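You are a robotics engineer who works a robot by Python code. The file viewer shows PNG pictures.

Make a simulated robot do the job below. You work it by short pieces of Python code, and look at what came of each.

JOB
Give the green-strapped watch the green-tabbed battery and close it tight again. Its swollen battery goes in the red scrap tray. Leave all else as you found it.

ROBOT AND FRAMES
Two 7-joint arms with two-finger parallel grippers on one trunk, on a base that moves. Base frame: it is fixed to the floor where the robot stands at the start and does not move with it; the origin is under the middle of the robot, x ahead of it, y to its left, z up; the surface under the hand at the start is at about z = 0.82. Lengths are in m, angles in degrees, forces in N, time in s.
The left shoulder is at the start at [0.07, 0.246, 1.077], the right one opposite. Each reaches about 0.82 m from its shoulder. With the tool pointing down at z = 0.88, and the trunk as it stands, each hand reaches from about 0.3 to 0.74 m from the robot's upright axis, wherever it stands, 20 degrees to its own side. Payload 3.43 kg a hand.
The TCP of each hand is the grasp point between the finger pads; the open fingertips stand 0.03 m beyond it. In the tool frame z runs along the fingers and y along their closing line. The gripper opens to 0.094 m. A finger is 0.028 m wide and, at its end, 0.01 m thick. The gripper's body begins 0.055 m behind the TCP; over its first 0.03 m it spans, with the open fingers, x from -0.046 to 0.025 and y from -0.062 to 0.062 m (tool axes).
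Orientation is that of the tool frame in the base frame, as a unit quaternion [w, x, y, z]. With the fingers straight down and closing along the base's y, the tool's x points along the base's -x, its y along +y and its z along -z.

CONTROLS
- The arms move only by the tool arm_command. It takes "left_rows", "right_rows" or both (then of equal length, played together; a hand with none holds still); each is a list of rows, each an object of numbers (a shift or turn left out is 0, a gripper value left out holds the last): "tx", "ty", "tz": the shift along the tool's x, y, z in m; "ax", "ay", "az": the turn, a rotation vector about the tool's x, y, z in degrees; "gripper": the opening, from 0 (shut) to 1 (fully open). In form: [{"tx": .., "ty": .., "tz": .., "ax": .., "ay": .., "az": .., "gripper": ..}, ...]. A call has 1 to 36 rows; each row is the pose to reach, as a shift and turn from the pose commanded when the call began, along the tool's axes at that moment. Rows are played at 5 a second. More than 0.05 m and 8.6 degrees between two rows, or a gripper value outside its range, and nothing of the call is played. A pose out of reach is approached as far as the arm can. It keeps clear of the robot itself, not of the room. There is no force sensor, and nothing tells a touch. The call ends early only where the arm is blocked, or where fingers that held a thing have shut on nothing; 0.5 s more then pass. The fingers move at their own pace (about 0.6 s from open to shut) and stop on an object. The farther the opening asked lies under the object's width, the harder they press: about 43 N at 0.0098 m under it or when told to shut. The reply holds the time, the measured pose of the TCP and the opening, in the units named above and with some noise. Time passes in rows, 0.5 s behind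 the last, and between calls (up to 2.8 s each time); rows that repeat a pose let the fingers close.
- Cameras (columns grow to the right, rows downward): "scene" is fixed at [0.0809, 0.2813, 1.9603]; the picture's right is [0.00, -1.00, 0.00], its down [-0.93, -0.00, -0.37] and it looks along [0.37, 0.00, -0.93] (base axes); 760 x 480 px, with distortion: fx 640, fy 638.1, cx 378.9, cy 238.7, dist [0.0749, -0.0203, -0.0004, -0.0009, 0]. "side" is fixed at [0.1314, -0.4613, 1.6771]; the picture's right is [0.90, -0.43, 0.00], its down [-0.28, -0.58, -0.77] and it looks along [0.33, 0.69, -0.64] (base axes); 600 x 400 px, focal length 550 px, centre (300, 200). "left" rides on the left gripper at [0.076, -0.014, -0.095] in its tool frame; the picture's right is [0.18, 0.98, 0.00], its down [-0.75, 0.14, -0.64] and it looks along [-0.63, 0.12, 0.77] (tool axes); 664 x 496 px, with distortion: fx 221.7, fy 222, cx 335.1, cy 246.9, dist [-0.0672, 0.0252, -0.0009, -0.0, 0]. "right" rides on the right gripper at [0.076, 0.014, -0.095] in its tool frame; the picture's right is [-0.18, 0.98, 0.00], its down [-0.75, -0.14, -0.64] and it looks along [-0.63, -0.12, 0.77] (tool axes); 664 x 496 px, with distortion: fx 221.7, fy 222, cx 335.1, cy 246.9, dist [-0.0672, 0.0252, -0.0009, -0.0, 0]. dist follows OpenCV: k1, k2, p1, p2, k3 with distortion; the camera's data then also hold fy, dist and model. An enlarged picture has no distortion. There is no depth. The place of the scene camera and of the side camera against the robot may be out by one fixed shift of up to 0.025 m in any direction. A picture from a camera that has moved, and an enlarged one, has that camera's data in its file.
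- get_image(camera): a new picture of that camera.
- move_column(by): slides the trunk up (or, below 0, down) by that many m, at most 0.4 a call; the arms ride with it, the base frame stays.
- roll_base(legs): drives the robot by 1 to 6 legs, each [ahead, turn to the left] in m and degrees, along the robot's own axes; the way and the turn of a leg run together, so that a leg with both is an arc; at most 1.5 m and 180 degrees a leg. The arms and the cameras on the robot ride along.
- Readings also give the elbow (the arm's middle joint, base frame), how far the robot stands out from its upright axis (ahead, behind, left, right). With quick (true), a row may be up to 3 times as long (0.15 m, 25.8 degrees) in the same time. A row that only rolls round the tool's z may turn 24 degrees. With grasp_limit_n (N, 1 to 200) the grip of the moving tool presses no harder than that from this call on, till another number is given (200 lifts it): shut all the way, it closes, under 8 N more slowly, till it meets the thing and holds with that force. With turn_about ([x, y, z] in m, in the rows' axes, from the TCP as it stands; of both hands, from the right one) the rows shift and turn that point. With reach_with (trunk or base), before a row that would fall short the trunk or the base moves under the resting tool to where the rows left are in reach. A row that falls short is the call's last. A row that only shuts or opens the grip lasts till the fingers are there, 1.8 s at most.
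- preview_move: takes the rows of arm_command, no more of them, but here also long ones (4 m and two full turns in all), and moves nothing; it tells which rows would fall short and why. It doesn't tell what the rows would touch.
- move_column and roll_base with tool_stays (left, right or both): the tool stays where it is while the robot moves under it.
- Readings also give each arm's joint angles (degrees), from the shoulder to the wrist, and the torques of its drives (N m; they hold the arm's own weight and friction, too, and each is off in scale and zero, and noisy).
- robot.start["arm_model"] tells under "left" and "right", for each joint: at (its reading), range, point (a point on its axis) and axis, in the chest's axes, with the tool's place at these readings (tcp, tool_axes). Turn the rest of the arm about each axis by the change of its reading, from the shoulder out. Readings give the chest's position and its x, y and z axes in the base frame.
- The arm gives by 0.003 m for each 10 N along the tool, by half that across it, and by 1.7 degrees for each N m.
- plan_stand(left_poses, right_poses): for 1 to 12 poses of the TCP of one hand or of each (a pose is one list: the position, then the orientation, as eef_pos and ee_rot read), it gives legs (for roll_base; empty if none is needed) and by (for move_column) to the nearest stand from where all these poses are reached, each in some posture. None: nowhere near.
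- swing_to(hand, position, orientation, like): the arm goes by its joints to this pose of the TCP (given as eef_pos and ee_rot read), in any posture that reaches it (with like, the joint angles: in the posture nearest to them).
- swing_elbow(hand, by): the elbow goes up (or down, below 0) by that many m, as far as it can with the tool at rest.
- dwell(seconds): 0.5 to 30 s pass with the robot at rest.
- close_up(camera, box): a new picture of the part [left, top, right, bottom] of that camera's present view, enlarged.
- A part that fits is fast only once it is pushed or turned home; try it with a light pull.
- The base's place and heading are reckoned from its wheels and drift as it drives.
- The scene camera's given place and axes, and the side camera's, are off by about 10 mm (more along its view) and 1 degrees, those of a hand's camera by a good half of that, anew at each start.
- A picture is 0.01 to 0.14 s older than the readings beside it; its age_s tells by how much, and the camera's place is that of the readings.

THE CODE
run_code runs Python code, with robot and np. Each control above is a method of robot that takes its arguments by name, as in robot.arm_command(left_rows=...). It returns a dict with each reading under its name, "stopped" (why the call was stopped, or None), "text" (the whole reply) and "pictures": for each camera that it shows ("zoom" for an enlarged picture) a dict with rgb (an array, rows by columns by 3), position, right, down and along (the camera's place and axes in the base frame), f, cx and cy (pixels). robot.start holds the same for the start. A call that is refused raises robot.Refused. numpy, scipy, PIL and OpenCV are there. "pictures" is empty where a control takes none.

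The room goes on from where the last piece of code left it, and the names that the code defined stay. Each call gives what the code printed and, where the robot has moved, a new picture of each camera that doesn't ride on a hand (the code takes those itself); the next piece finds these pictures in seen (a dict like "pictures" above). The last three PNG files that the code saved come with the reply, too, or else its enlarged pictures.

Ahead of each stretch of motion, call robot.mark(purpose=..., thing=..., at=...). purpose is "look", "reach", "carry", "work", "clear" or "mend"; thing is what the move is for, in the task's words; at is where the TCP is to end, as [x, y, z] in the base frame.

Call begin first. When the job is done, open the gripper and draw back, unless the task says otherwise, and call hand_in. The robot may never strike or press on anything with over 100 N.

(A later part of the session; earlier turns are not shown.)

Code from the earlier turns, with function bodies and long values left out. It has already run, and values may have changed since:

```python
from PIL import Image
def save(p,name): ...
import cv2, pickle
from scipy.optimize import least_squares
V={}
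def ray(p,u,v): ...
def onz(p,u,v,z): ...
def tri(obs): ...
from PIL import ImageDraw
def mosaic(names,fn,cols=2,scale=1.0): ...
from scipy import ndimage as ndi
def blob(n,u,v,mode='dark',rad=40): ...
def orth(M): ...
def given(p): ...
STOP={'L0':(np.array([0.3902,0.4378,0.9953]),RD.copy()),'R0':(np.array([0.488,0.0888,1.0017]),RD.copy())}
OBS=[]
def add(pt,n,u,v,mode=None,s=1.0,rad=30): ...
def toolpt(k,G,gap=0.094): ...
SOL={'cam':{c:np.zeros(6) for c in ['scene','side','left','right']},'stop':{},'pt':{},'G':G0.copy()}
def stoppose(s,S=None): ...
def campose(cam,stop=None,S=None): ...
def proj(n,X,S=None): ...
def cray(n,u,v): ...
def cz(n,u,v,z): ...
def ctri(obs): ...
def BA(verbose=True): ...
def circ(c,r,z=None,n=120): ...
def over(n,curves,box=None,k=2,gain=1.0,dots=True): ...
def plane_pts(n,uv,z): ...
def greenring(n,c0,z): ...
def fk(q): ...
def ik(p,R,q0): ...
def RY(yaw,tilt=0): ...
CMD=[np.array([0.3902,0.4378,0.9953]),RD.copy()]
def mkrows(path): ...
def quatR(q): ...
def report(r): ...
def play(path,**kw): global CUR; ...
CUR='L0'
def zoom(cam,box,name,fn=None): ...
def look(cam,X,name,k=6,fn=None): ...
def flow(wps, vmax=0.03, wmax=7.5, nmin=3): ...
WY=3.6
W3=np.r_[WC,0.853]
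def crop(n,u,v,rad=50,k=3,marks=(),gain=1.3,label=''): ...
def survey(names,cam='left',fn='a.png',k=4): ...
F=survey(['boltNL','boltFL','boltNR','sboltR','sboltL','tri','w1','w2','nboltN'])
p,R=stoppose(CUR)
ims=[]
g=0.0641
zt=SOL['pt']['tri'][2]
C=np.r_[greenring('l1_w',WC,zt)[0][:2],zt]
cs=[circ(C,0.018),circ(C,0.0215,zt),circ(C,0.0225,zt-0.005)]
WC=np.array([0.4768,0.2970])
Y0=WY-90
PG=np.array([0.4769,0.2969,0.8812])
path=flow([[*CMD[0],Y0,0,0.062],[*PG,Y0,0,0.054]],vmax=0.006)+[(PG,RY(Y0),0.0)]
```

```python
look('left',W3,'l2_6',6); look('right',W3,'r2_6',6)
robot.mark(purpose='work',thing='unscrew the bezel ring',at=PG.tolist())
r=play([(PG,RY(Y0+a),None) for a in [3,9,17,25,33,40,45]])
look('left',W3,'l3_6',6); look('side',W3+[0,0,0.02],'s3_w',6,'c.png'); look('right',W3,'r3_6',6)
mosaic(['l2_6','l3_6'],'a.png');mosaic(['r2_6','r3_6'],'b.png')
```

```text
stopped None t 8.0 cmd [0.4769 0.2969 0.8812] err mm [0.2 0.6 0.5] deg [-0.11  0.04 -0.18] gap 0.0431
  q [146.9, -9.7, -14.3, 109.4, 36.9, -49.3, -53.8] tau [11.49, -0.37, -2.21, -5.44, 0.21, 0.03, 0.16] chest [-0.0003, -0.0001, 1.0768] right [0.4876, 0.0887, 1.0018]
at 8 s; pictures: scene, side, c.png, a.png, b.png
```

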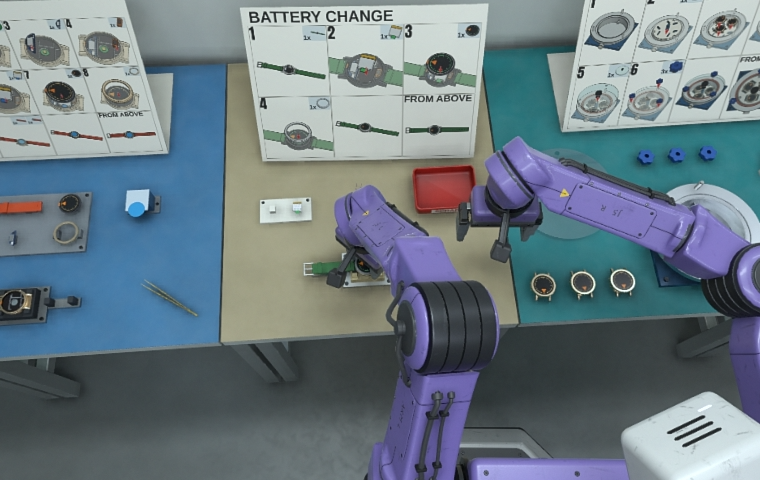

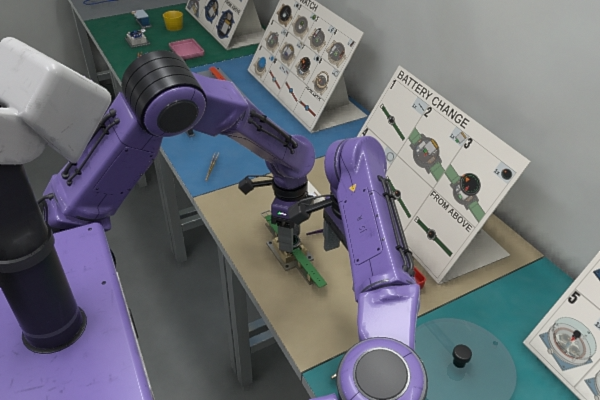

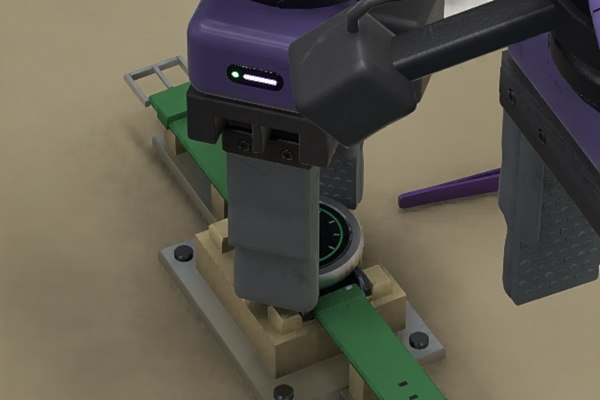

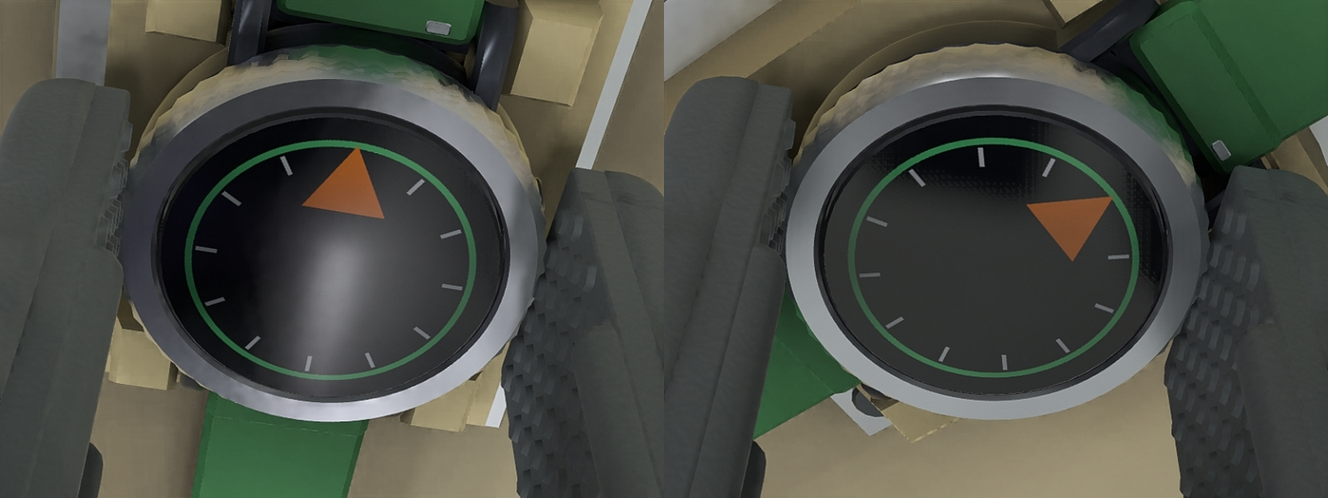

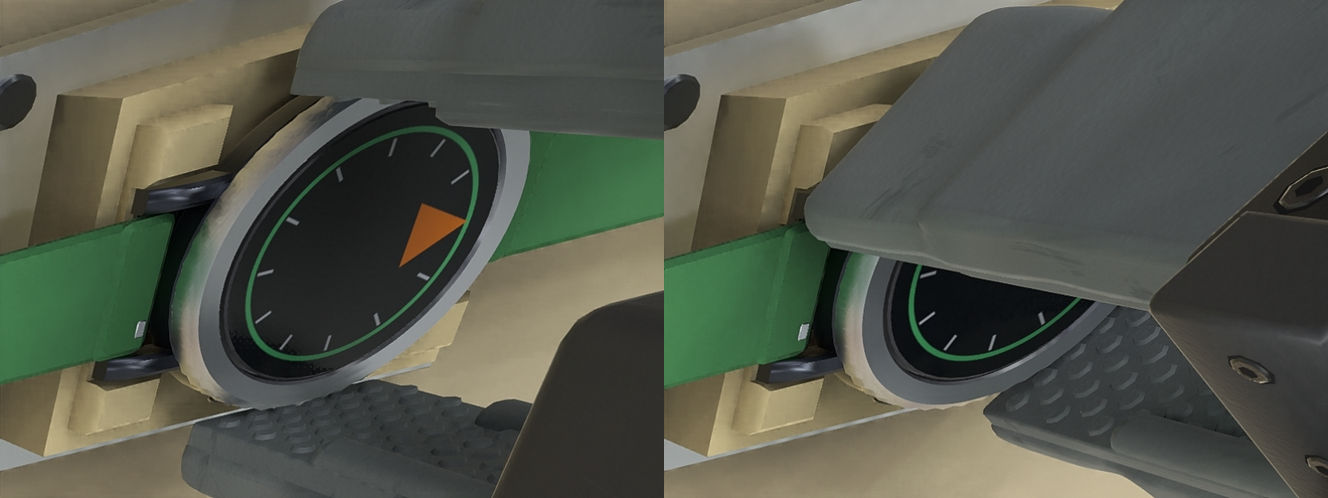

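```python
def gray(n): return cv2.cvtColor(V[n]['rgb'],cv2.COLOR_RGB2GRAY).astype(np.float32)
def shift(n1,n2,box,m=12):
    x0,y0,x1,y1=box; a=gray(n1)[y0:y1,x0:x1]; b=gray(n2)[y0-m:y1+m,x0-m:x1+m]; k=5
    a=cv2.resize(a,None,fx=k,fy=k,interpolation=cv2.INTER_CUBIC);b=cv2.resize(b,None,fx=k,fy=k,interpolation=cv2.INTER_CUBIC)
    s=cv2.matchTemplate(b,a,cv2.TM_CCOEFF_NORMED); _,v,_,l=cv2.minMaxLoc(s); return np.array(l)/k-m,round(v,2)
print('px per mm z',proj('r2_6',np.r_[0.48,0.277,0.857])-proj('r2_6',np.r_[0.48,0.277,0.856]),'y',proj('r2_6',np.r_[0.48,0.278,0.856])-proj('r2_6',np.r_[0.48,0.277,0.856]))
for nm,b in {'block':(14,380,70,465),'mark':(125,312,155,345),'dial':(240,295,340,368),'ring':(175,340,260,405)}.items(): print(nm,shift('r2_6','r3_6',b))
def big(n,box,k,gain=1.4): return over(n,[],box,k,gain)
mosaic([big('r2_6',(150,250,330,420),4),big('r3_6',(150,250,330,420),4)],'a.png')
mosaic([big('l2_6',(130,30,540,200),3),big('l3_6',(130,30,540,200),3)],'b.png',1)
```

```text
px per mm z [4.3325 1.0194] y [ 6.8768 -1.3436]
block (array([-0.2,  0. ]), 0.99)
mark (array([-0.6,  2.6]), 0.98)
dial (array([0. , 0.6]), 0.87)
ring (array([0. , 0.4]), 0.94)
at 8 s; pictures: a.png, b.png
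```

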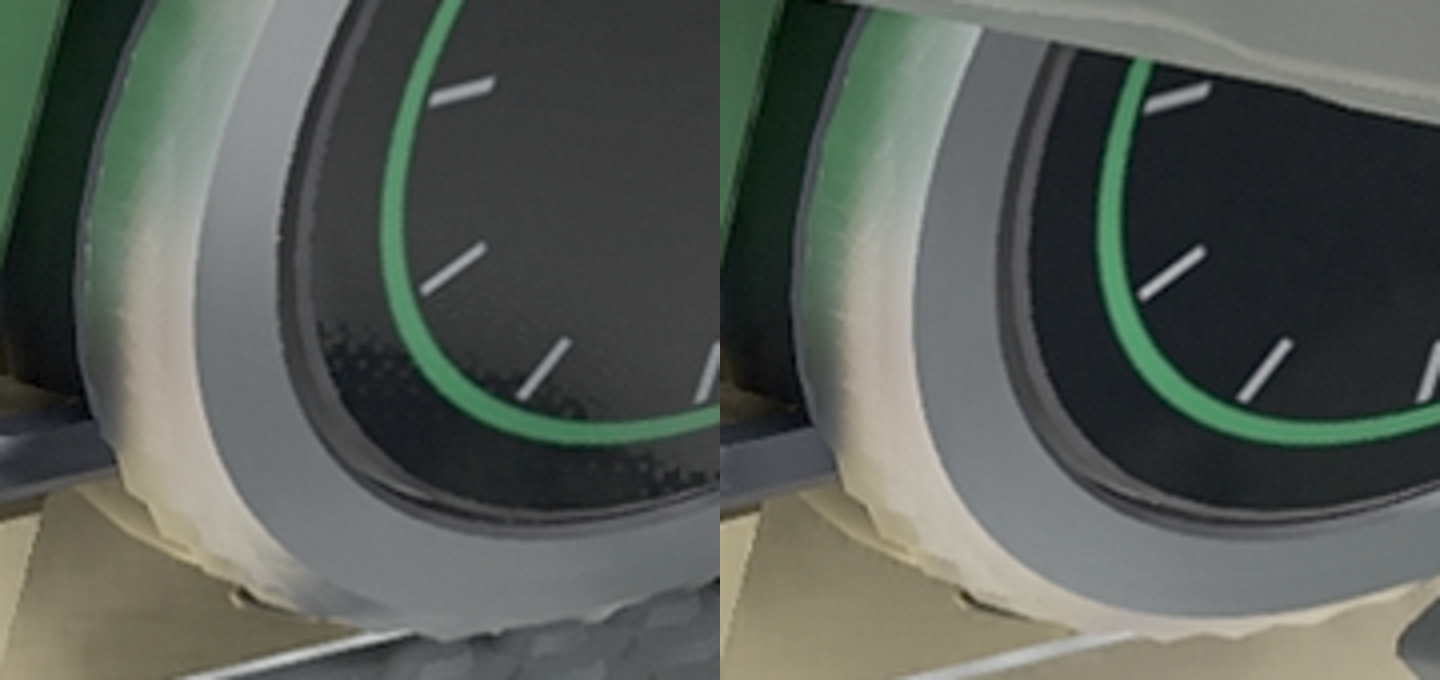

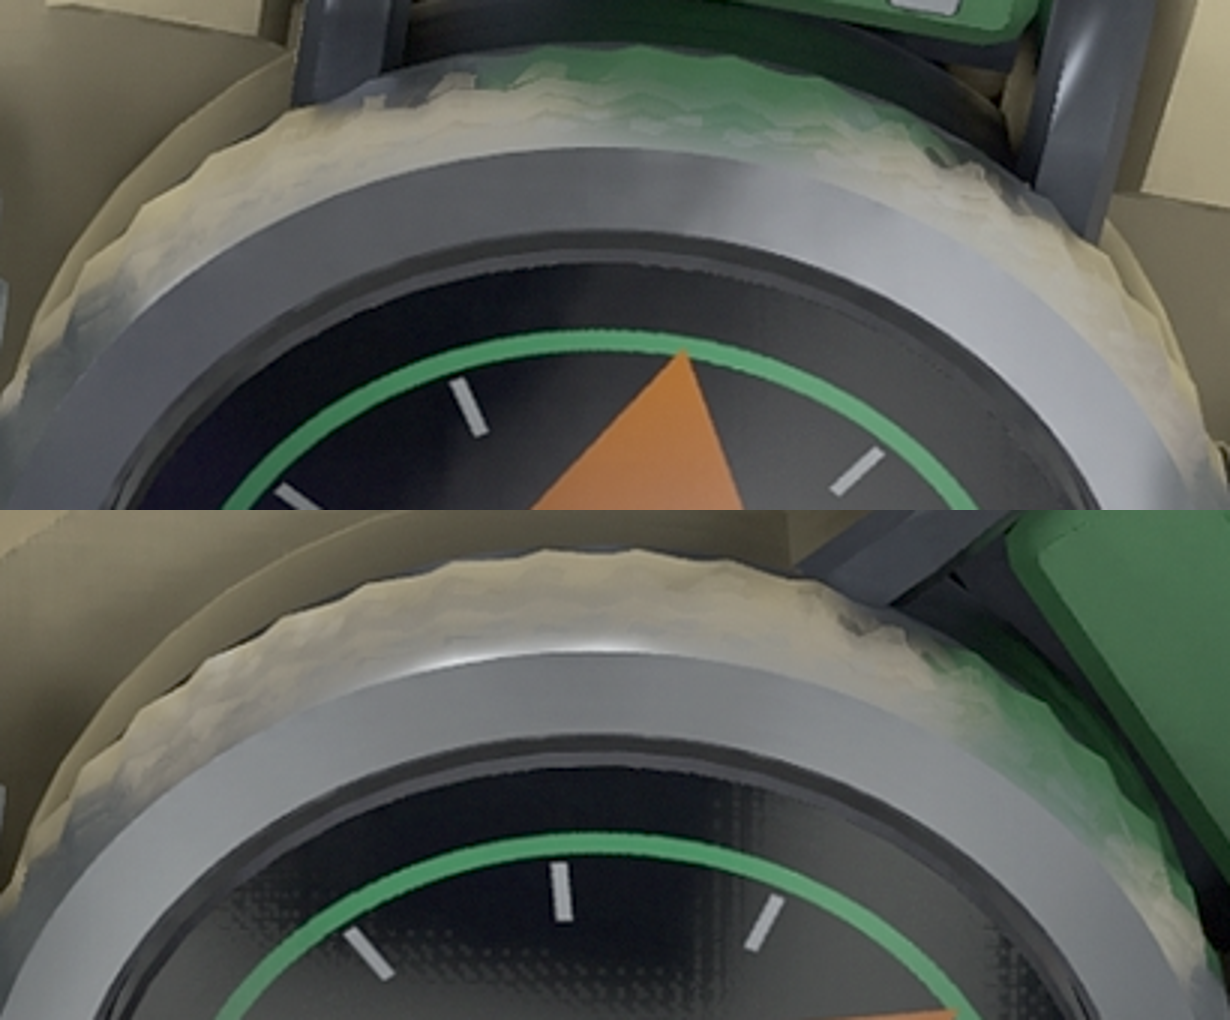

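```python
robot.mark(purpose='work',thing='light pull on the bezel ring',at=(PG+[0,0,0.002]).tolist())
r=play([(PG+[0,0,d],RY(Y0+45),None) for d in [0.001,0.002]])
look('left',W3,'l4_6',6); look('side',W3+[0,0,0.02],'s4_w',6); look('right',W3,'r4_6',6)
RB={'block':(14,380,70,465),'mark':(125,312,155,345),'dial':(240,295,340,368),'ring':(175,340,260,405)}
for nm,b in RB.items(): print(nm,shift('r3_6','r4_6',b))
mosaic(['l3_6','l4_6'],'a.png');mosaic(['r3_6','r4_6'],'b.png');mosaic(['s3_w','s4_w'],'c.png')
```

```text
stopped None t 8.7 cmd [0.4769 0.2969 0.8832] err mm [ 0.7  0.6 -1.2] deg [-0.21  0.08 -0.18] gap 0.0431
  q [147.0, -9.7, -14.3, 109.4, 36.8, -49.4, -53.8] tau [13.02, 0.2, -2.37, -5.4, 0.02, -0.01, 0.11] chest [-0.0002, 0.0001, 1.0768] right [0.4877, 0.0888, 1.0017]
block (array([ 0.4, -0.4]), 1.0)
mark (array([ 3. , -0.2]), 0.99)
dial (array([ 3.4, -0.2]), 1.0)
ring (array([3.2, 0. ]), 1.0)
at 9 s; pictures: scene, side, a.png, b.png, c.png
```

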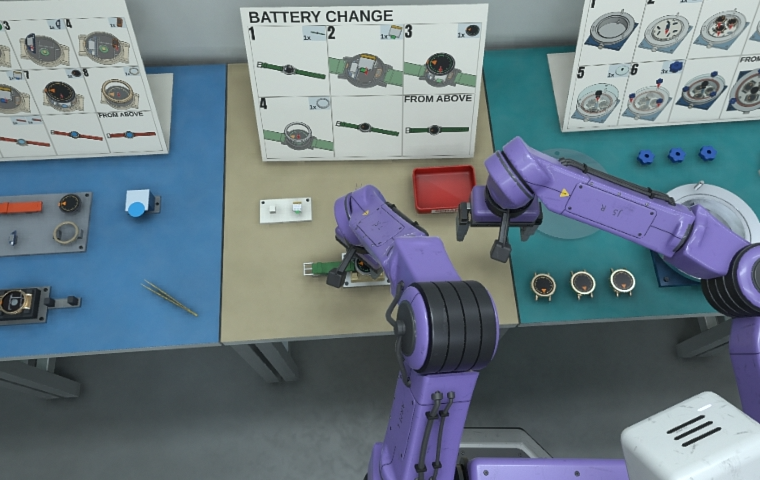

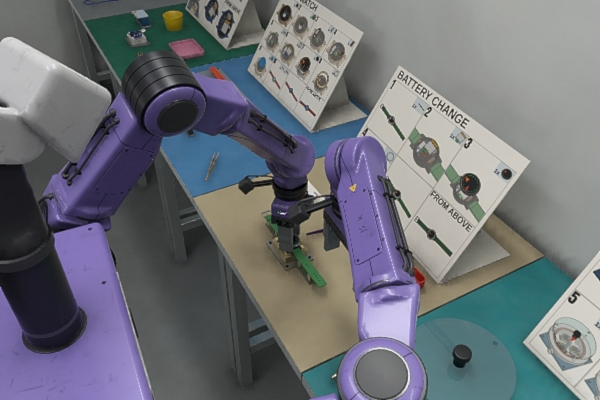

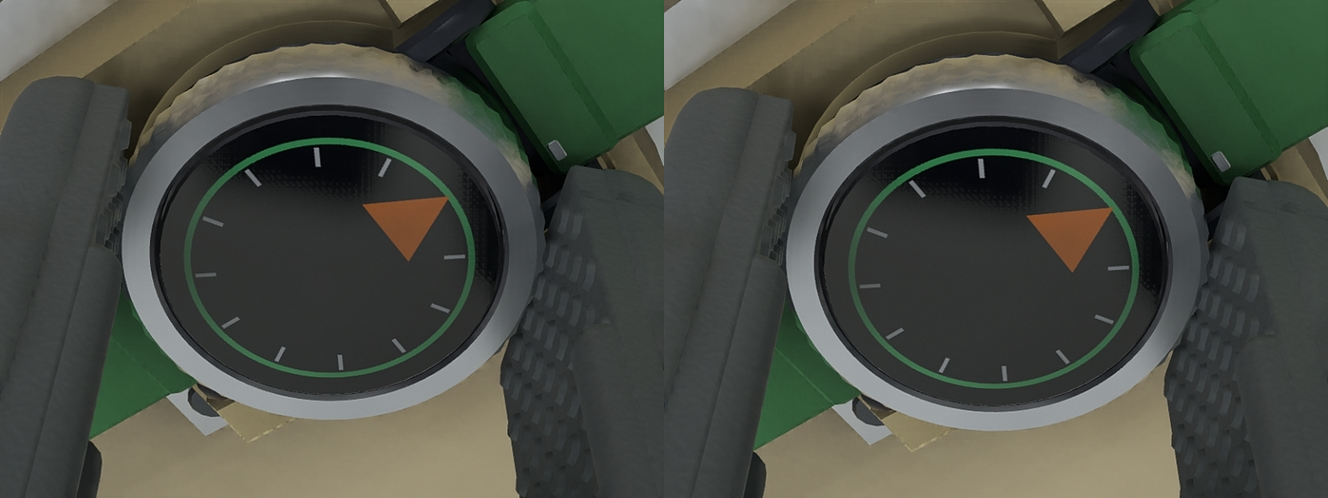

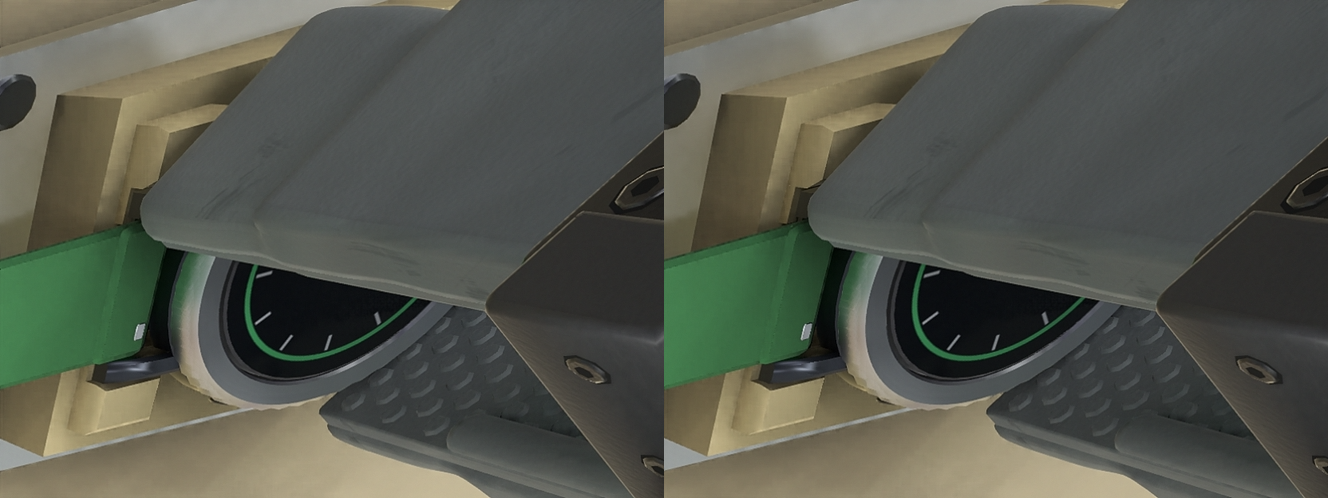

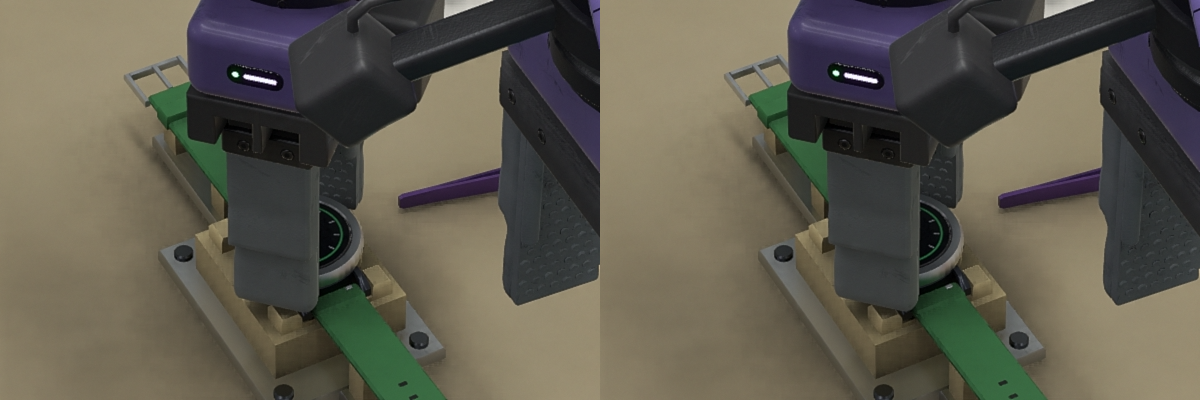

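```python
print(shift('s3_w','s4_w',(120,55,190,110)),shift('s3_w','s4_w',(220,60,285,95)),shift('s3_w','s4_w',(335,270,375,300)))
P1=PG+[0,0,0.002]
robot.mark(purpose='work',thing='unscrew the bezel ring',at=P1.tolist())
r=play([(P1,RY(Y0+a),None) for a in [50,59,70,81,92,100,105]])
look('left',W3,'l5_6',6); look('side',W3+[0,0,0.02],'s5_w',6); look('right',W3,'r5_6',6)
for nm,b in RB.items(): print(nm,shift('r3_6','r5_6',b))
mosaic(['l4_6','l5_6'],'a.png');mosaic(['r2_6','r5_6'],'b.png');mosaic(['s2_w','s5_w'],'c.png')
```

```text
(array([ 0.2, -1. ]), 0.99) (array([ 0.8, -1.4]), 0.98) (array([-0.2, -0.8]), 0.98)
stopped None t 10.5 cmd [0.4769 0.2969 0.8832] err mm [-0.5  0.7  0. ] deg [-0.13  0.09 -0.07] gap 0.0431
  q [146.6, -11.6, -15.5, 109.4, 40.1, -50.4, 4.5] tau [12.08, -0.41, -2.32, -5.54, 0.24, 0.12, 0.19] chest [-0.0003, 0.0, 1.0768] right [0.4876, 0.0887, 1.0018]
block (array([0., 0.]), 0.96)
mark (array([12. , 11.2]), -0.04)
dial (array([-8.2, 12. ]), 0.0)
ring (array([-12., -12.]), 0.45)
at 11 s; pictures: scene, side, a.png, b.png, c.png
```

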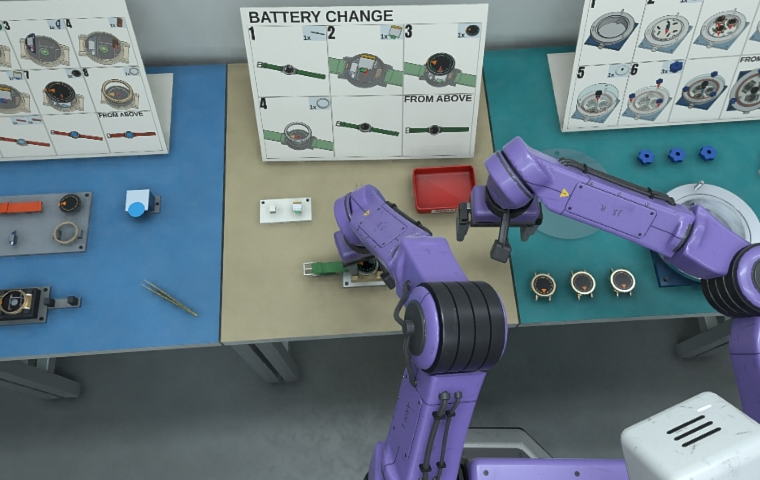

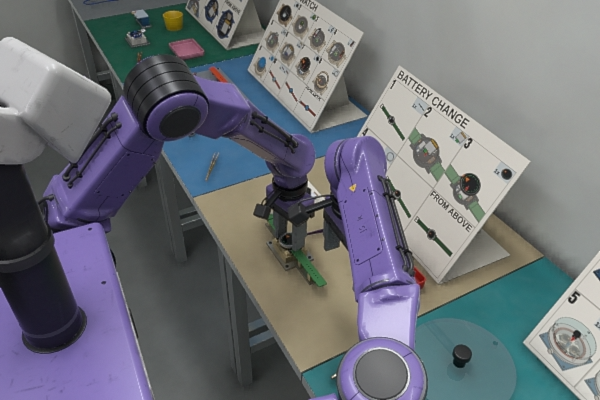

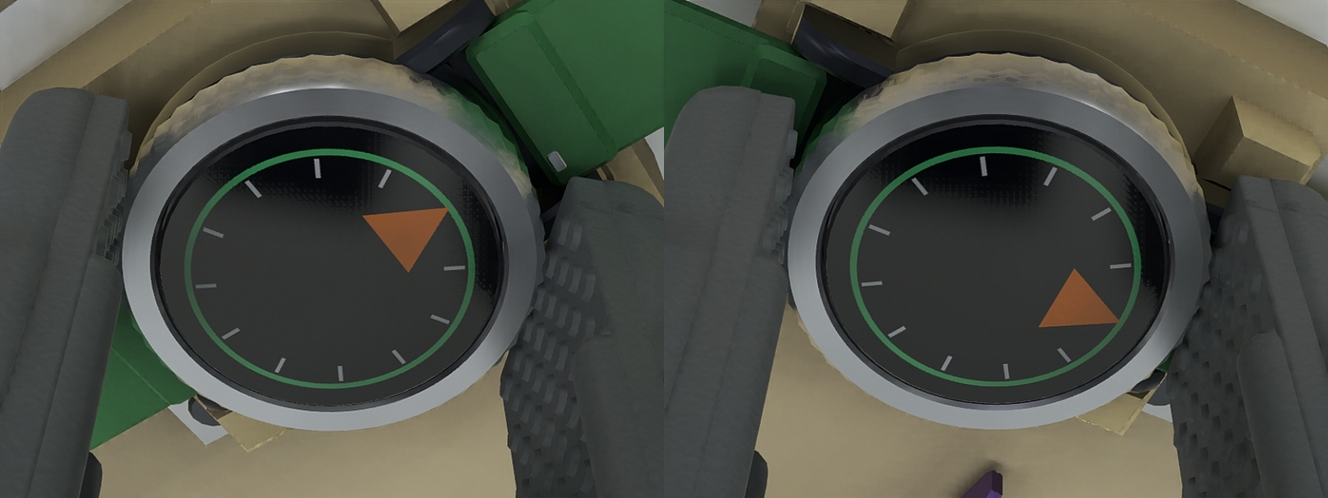

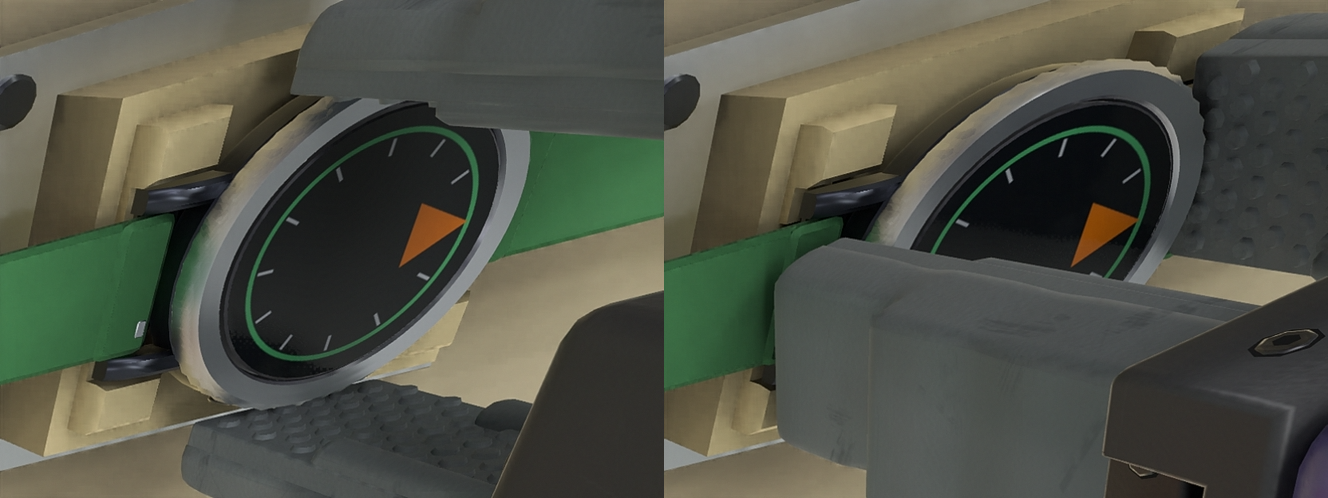

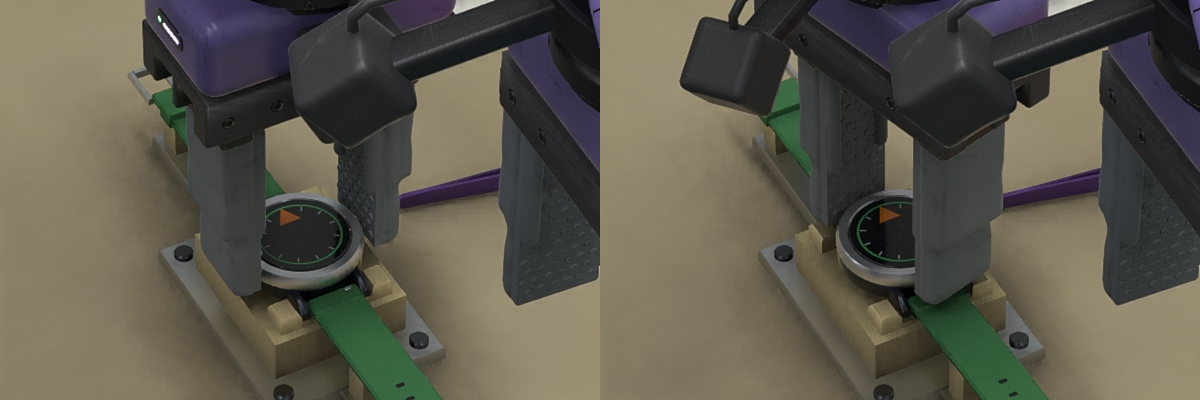

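```python
def sample(n,X,ch=None):
    q=proj(n,X); im=V[n]['rgb'].astype(np.float32)
    g=im.mean(2) if ch is None else im@np.array(ch,np.float32)
    return ndi.map_coordinates(g,[q[...,1],q[...,0]],order=1)
def fitcirc(n,c,r,z,angs=None,w=0.0005,kind='edge',ch=None,sign=0,fixr=False):
    angs=np.radians(np.arange(0,360,3) if angs is None else angs); c=np.array(c[:2],float)
    for it in range(2):
        rr=r+np.linspace(-w,w,61); X=np.stack([c[0]+np.outer(np.cos(angs),rr),c[1]+np.outer(np.sin(angs),rr),np.full((len(angs),61),z)],-1)
        s=ndi.gaussian_filter1d(sample(n,X,ch),2,axis=1)
        if kind=='edge':
            g=np.gradient(s,axis=1); g=np.abs(g) if sign==0 else g*sign
        else: g=s-s.min(1,keepdims=True)
        g=np.clip(g-0.5*g.max(1,keepdims=True),0,None)+1e-9; re=(g*rr).sum(1)/g.sum(1)
        P=np.c_[c[0]+re*np.cos(angs),c[1]+re*np.sin(angs)]
        o=least_squares(lambda x:np.hypot(*(P-x[:2]).T)-(r if fixr else x[2]),[*c,r],loss='cauchy',f_scale=0.00005,x_scale=1e-3); c=o.x[:2]; r=r if fixr else o.x[2]
    return c,r,np.median(np.abs(o.fun))
GR=[-.5,1,-.5]
def ringrise(n):
    p,R=stoppose(V[n]['stop']); z=STOP[V[n]['stop']][0][2]-0.8812+0.856
    c,rg,e=fitcirc(n,p,0.0147,z,w=0.0015,kind='peak',ch=GR)
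    a0=np.degrees(np.arctan2(R[1,0],R[0,0]))+10.6
    c2,r2,e2=fitcirc(n,c,0.0184,z,angs=a0+np.arange(-100,100,3),w=0.0006,sign=1)
    c3,r3,e3=fitcirc(n,c,0.0184,z,angs=a0+np.arange(-100,100,3),w=0.0006,sign=1,fixr=True)
    print(n,'dial',(R.T@np.r_[c-p[:2],0]*1000)[:2].round(2),round(rg*1000,3),'ring-dial',(R.T@np.r_[c2-c,0]*1000)[:2].round(3),round(r2*1000,3),(R.T@np.r_[c3-c,0]*1000)[:2].round(3),round(e2*1000,3))
for n in ['l2_6','l3_6','l4_6','l5_6']: ringrise(n)
print(shift('r2_6','r5_6',(390,125,485,265)))
mosaic([big('l4_6',(130,30,540,200),3),big('l5_6',(130,30,540,200),3)],'b.png',1)
```

```text
l2_6 dial [-0.05  0.03] 14.726 ring-dial [ 0.157 -0.016] 18.542 [0.309 0.04 ] 0.011
l3_6 dial [ 0.05 -0.02] 14.696 ring-dial [ 0.098 -0.04 ] 18.514 [ 0.204 -0.123] 0.014
l4_6 dial [-0.01 -0.  ] 14.713 ring-dial [ 0.115 -0.04 ] 18.526 [ 0.224 -0.141] 0.01
l5_6 dial [ 0.11 -0.01] 14.693 ring-dial [ 0.024 -0.041] 18.512 [ 0.134 -0.112] 0.015
(array([ 7.6, -0.6]), 0.89)
at 11 s; pictures: b.png
```

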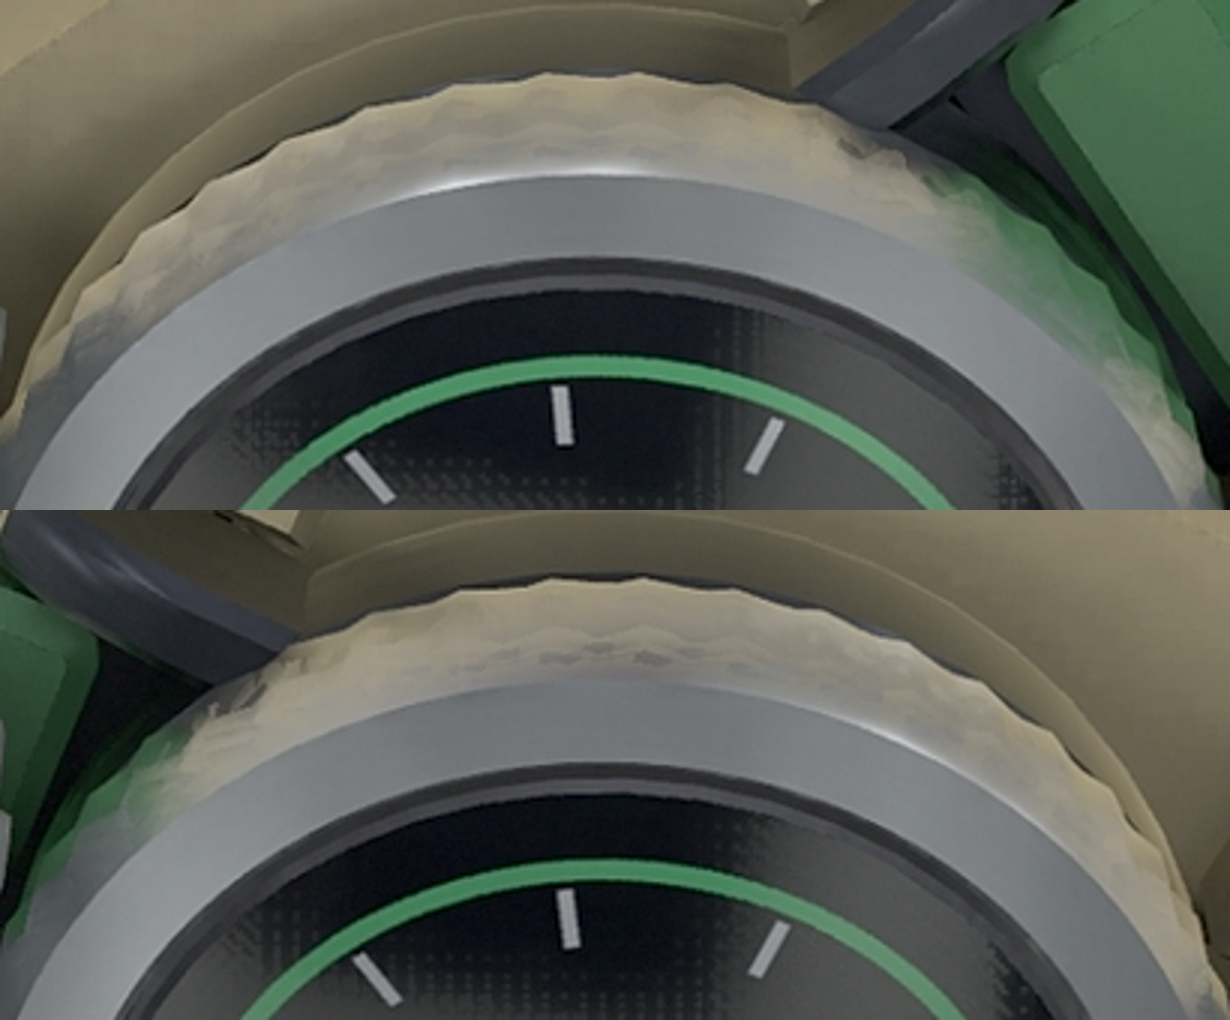

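```python
r=play([(P1,RY(Y0+a),None) for a in [111,124,140,156,172,185,193,196]])
look('left',W3,'l6_6',6); look('side',W3+[0,0,0.02],'s6_w',6); look('right',W3,'r6_6',6)
ringrise('l6_6')
for nm,b in RB.items(): print(nm,shift('r3_6','r6_6',b))
mosaic(['l5_6','l6_6'],'a.png');mosaic(['r2_6','r6_6'],'b.png');mosaic(['s2_w','s6_w'],'c.png')
```

```text
stopped None t 12.5 cmd [0.4769 0.2969 0.8832] err mm [-0.4  0.5 -0.1] deg [-0.25  0.04 -0.06] gap 0.0431
  q [146.5, -11.6, -15.5, 109.3, 40.4, -50.5, 95.3] tau [11.95, -0.31, -2.61, -5.4, 0.14, 0.12, 0.14] chest [-0.0003, 0.0001, 1.077] right [0.4877, 0.0889, 1.0017]
l6_6 dial [ 0.22 -0.03] 14.672 ring-dial [ 0.389 -0.039] 18.038 [0.014 0.085] 0.055
block (array([-0.6, -0.2]), 0.99)
mark (array([2.4, 1. ]), 0.98)
dial (array([2.8, 1.2]), 0.97)
ring (array([3.8, 1.8]), 0.99)
at 12 s; pictures: scene, side, a.png, b.png, c.png
```

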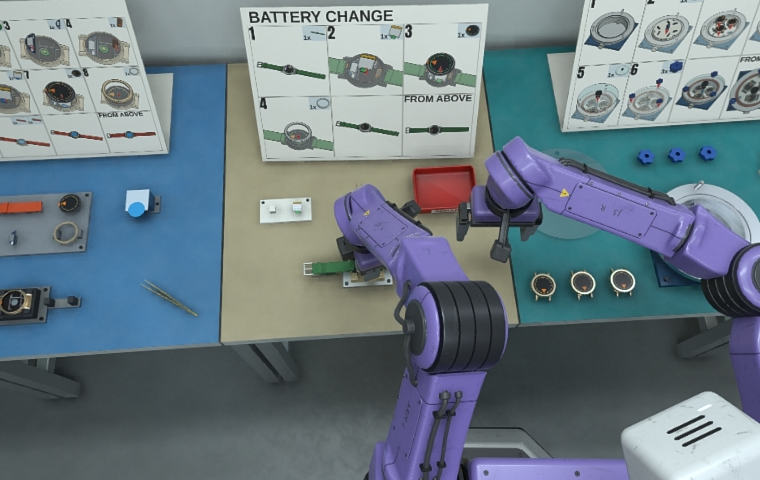

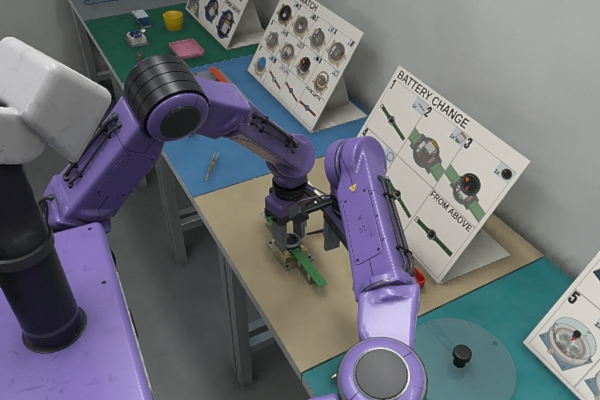

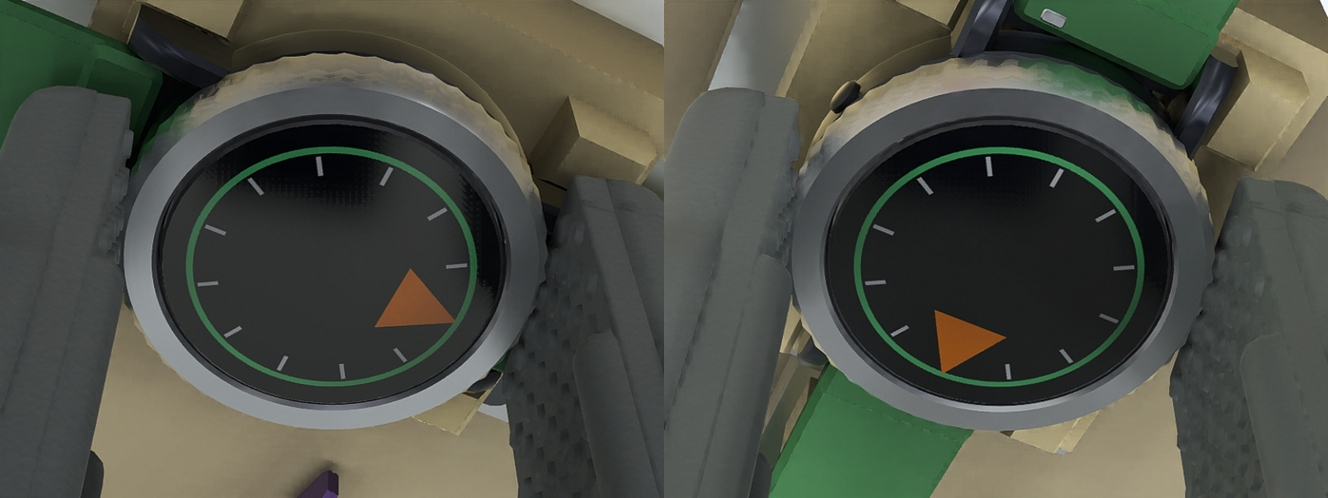

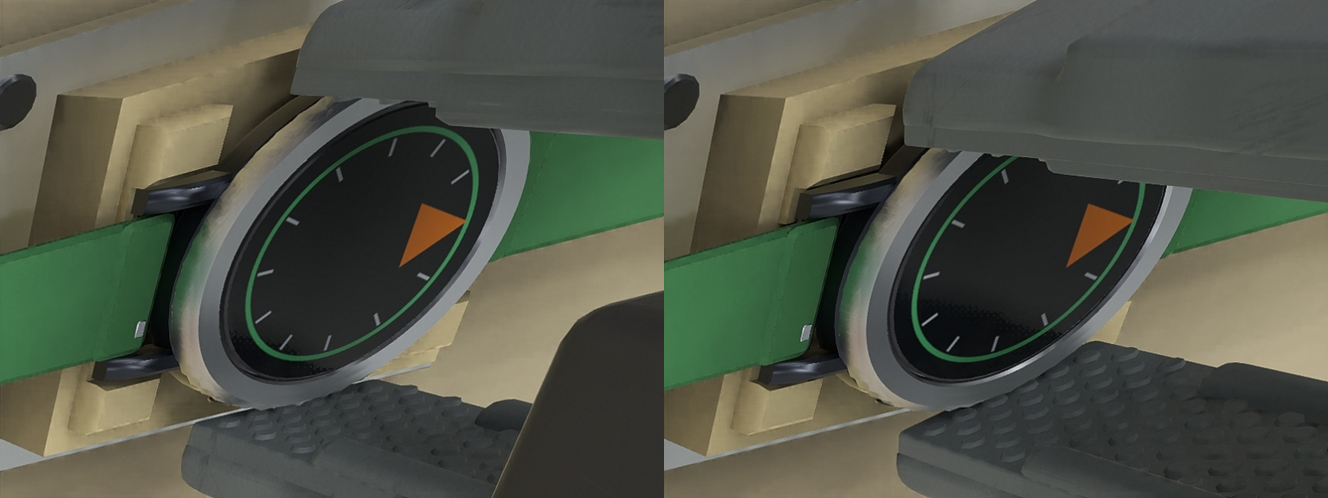

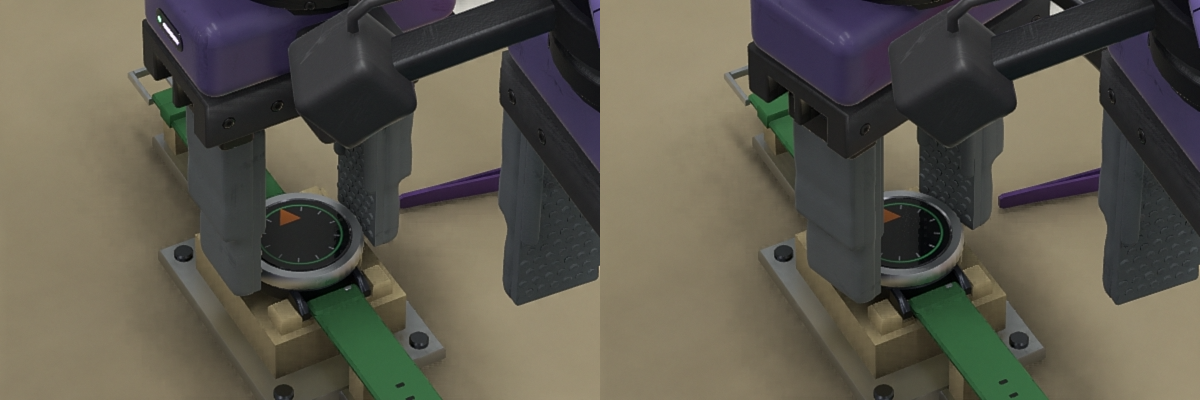

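```python
P2=PG+[0,0,0.0026]
A=[202,215,231,247,259,265]
path=[(P1+(P2-P1)*min(1,(i+1)/3),RY(Y0+a),None) for i,a in enumerate(A)]
print(robot.preview_move(left_rows=mkrows(path))['text'])
r=play(path)
look('left',W3,'l7_6',6); look('side',W3+[0,0,0.02],'s7_w',6); look('right',W3,'r7_6',6)
ringrise('l7_6')
print(shift('r2_6','r7_6',(390,125,485,265)),shift('r3_6','r7_6',RB['block']))
mosaic(['l6_6','l7_6'],'a.png');mosaic(['r2_6','r7_6'],'b.png');mosaic(['s2_w','s7_w'],'c.png')
```

```text
every row is in reach
stopped None t 14.0 cmd [0.4769 0.2969 0.8838] err mm [-0.6  0.7 -0.5] deg [-0.11  0.   -0.2 ] gap 0.0431
  q [145.3, -16.1, -18.5, 109.5, 48.1, -52.7, 159.8] tau [12.6, 0.01, -3.29, -4.82, 0.2, 0.18, 0.15] chest [-0.0003, 0.0, 1.077] right [0.4876, 0.0888, 1.0017]
l7_6 dial [ 0.34 -0.04] 14.649 ring-dial [-0.214  0.015] 18.519 [-0.156 -0.101] 0.019
(array([ 5.4, -0.6]), 0.41) (array([0.2, 0.2]), 0.93)
at 14 s; pictures: scene, side, a.png, b.png, c.png
```

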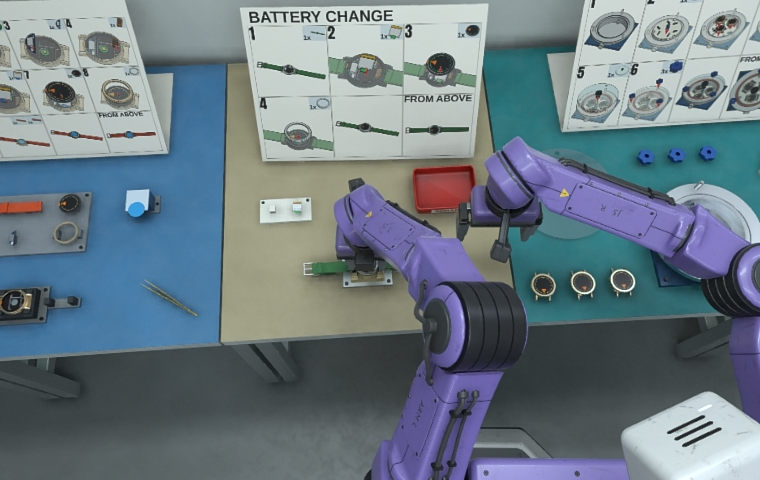

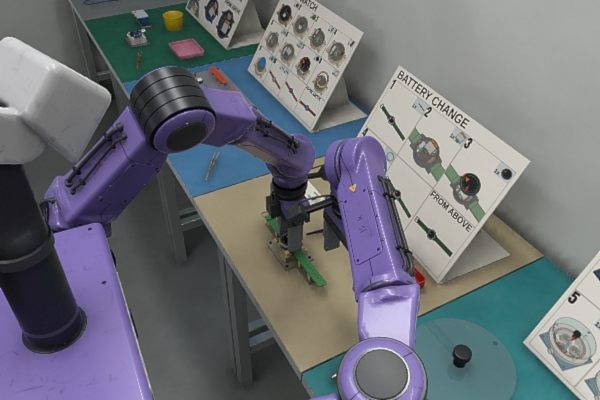

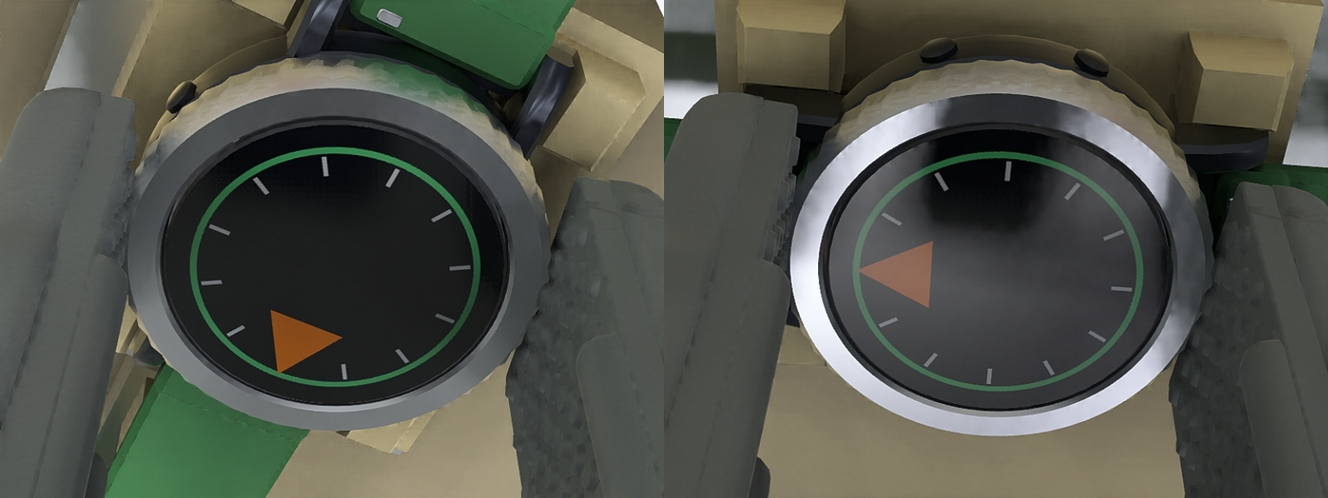

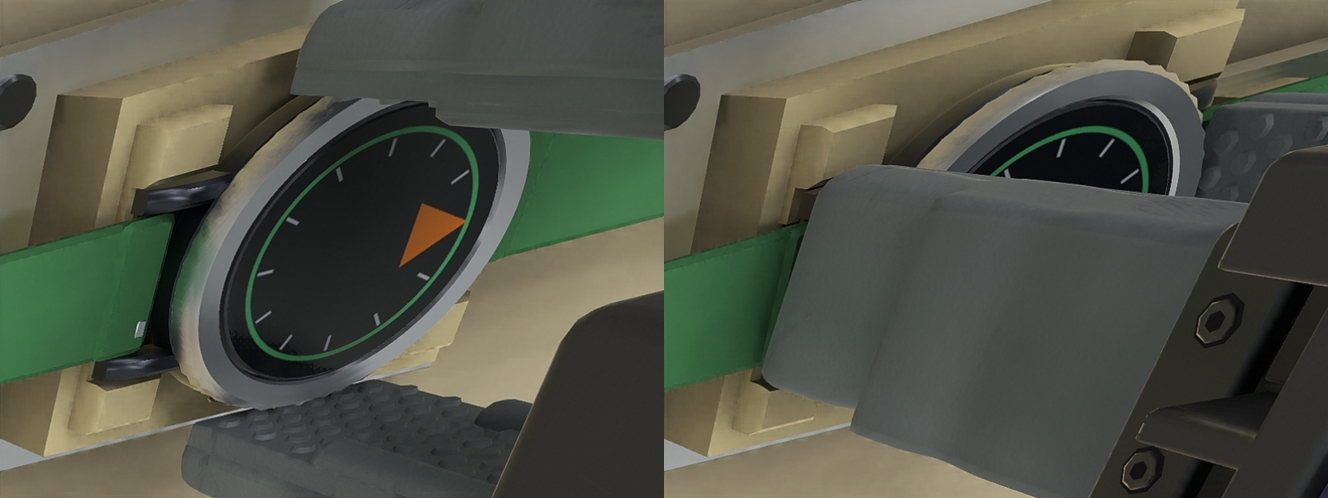

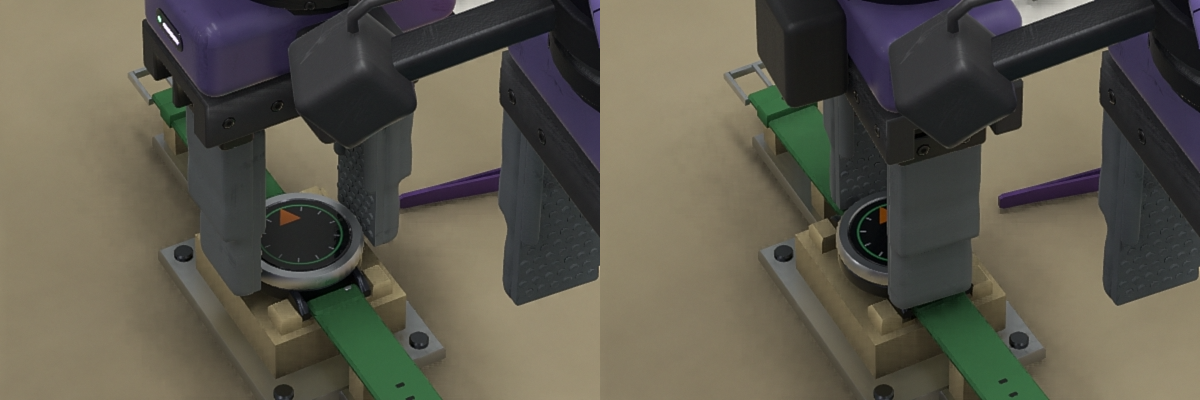

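```python
def ramp(a0,a1,vmax=22):
    for n in range(3,60):
        t=np.linspace(0,1,n+1); a=min(0.5,2.5/n); e=np.where(t<a,t*t/(2*a),np.where(t>1-a,1-a-(1-t)**2/(2*a),t-a/2))/(1-a)
        x=a0+(a1-a0)*e
        if np.abs(np.diff(x)).max()<=vmax: return x[1:]
P3=PG+[0,0,0.0005]
path=[(P3,RY(Y0+265),None),(P3,RY(Y0+265),0.054)]+[(P3,RY(Y0+a),None) for a in ramp(265,-35)]+[(P3,RY(Y0-35),0.0)]
print(len(path),robot.preview_move(left_rows=mkrows(path))['text'])
robot.mark(purpose='work',thing='unscrew the bezel ring (fresh grip, wrist at its limit)',at=P3.tolist())
r=play(path)
look('left',W3,'l8_6',6); look('side',W3+[0,0,0.02],'s8_w',6); look('right',W3,'r8_6',6)
ringrise('l8_6')
mosaic(['l2_6','l8_6'],'a.png');mosaic(['r2_6','r8_6'],'b.png')
```

```text
20 left hand would fall short: row 12, 13, 14, 15, 16, 17, 18, 19, 20 (row 12: the arm would meet the robot's body; short by 0.0 m and 166.0 degrees; another posture of the arm reaches the last pose; with reach_with the robot looks for a place from which the rows are in reach)
stopped None t 19.3 cmd [0.4769 0.2969 0.8817] err mm [0.2 0.4 0.4] deg [ 0.04  0.16 -0.19] gap 0.0439
  q [142.0, 46.7, 24.1, 109.3, -42.6, -71.7, -66.4] tau [11.41, -3.92, 5.06, -3.48, -0.07, 0.0, 0.1] chest [-0.0003, 0.0, 1.0767] right [0.4876, 0.0888, 1.0017]
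l8_6 dial [0.12 0.05] 14.656 ring-dial [ 0.207 -0.186] 18.145 [-0.062 -0.103] 0.061
at 19 s; pictures: scene, side, a.png, b.png
```

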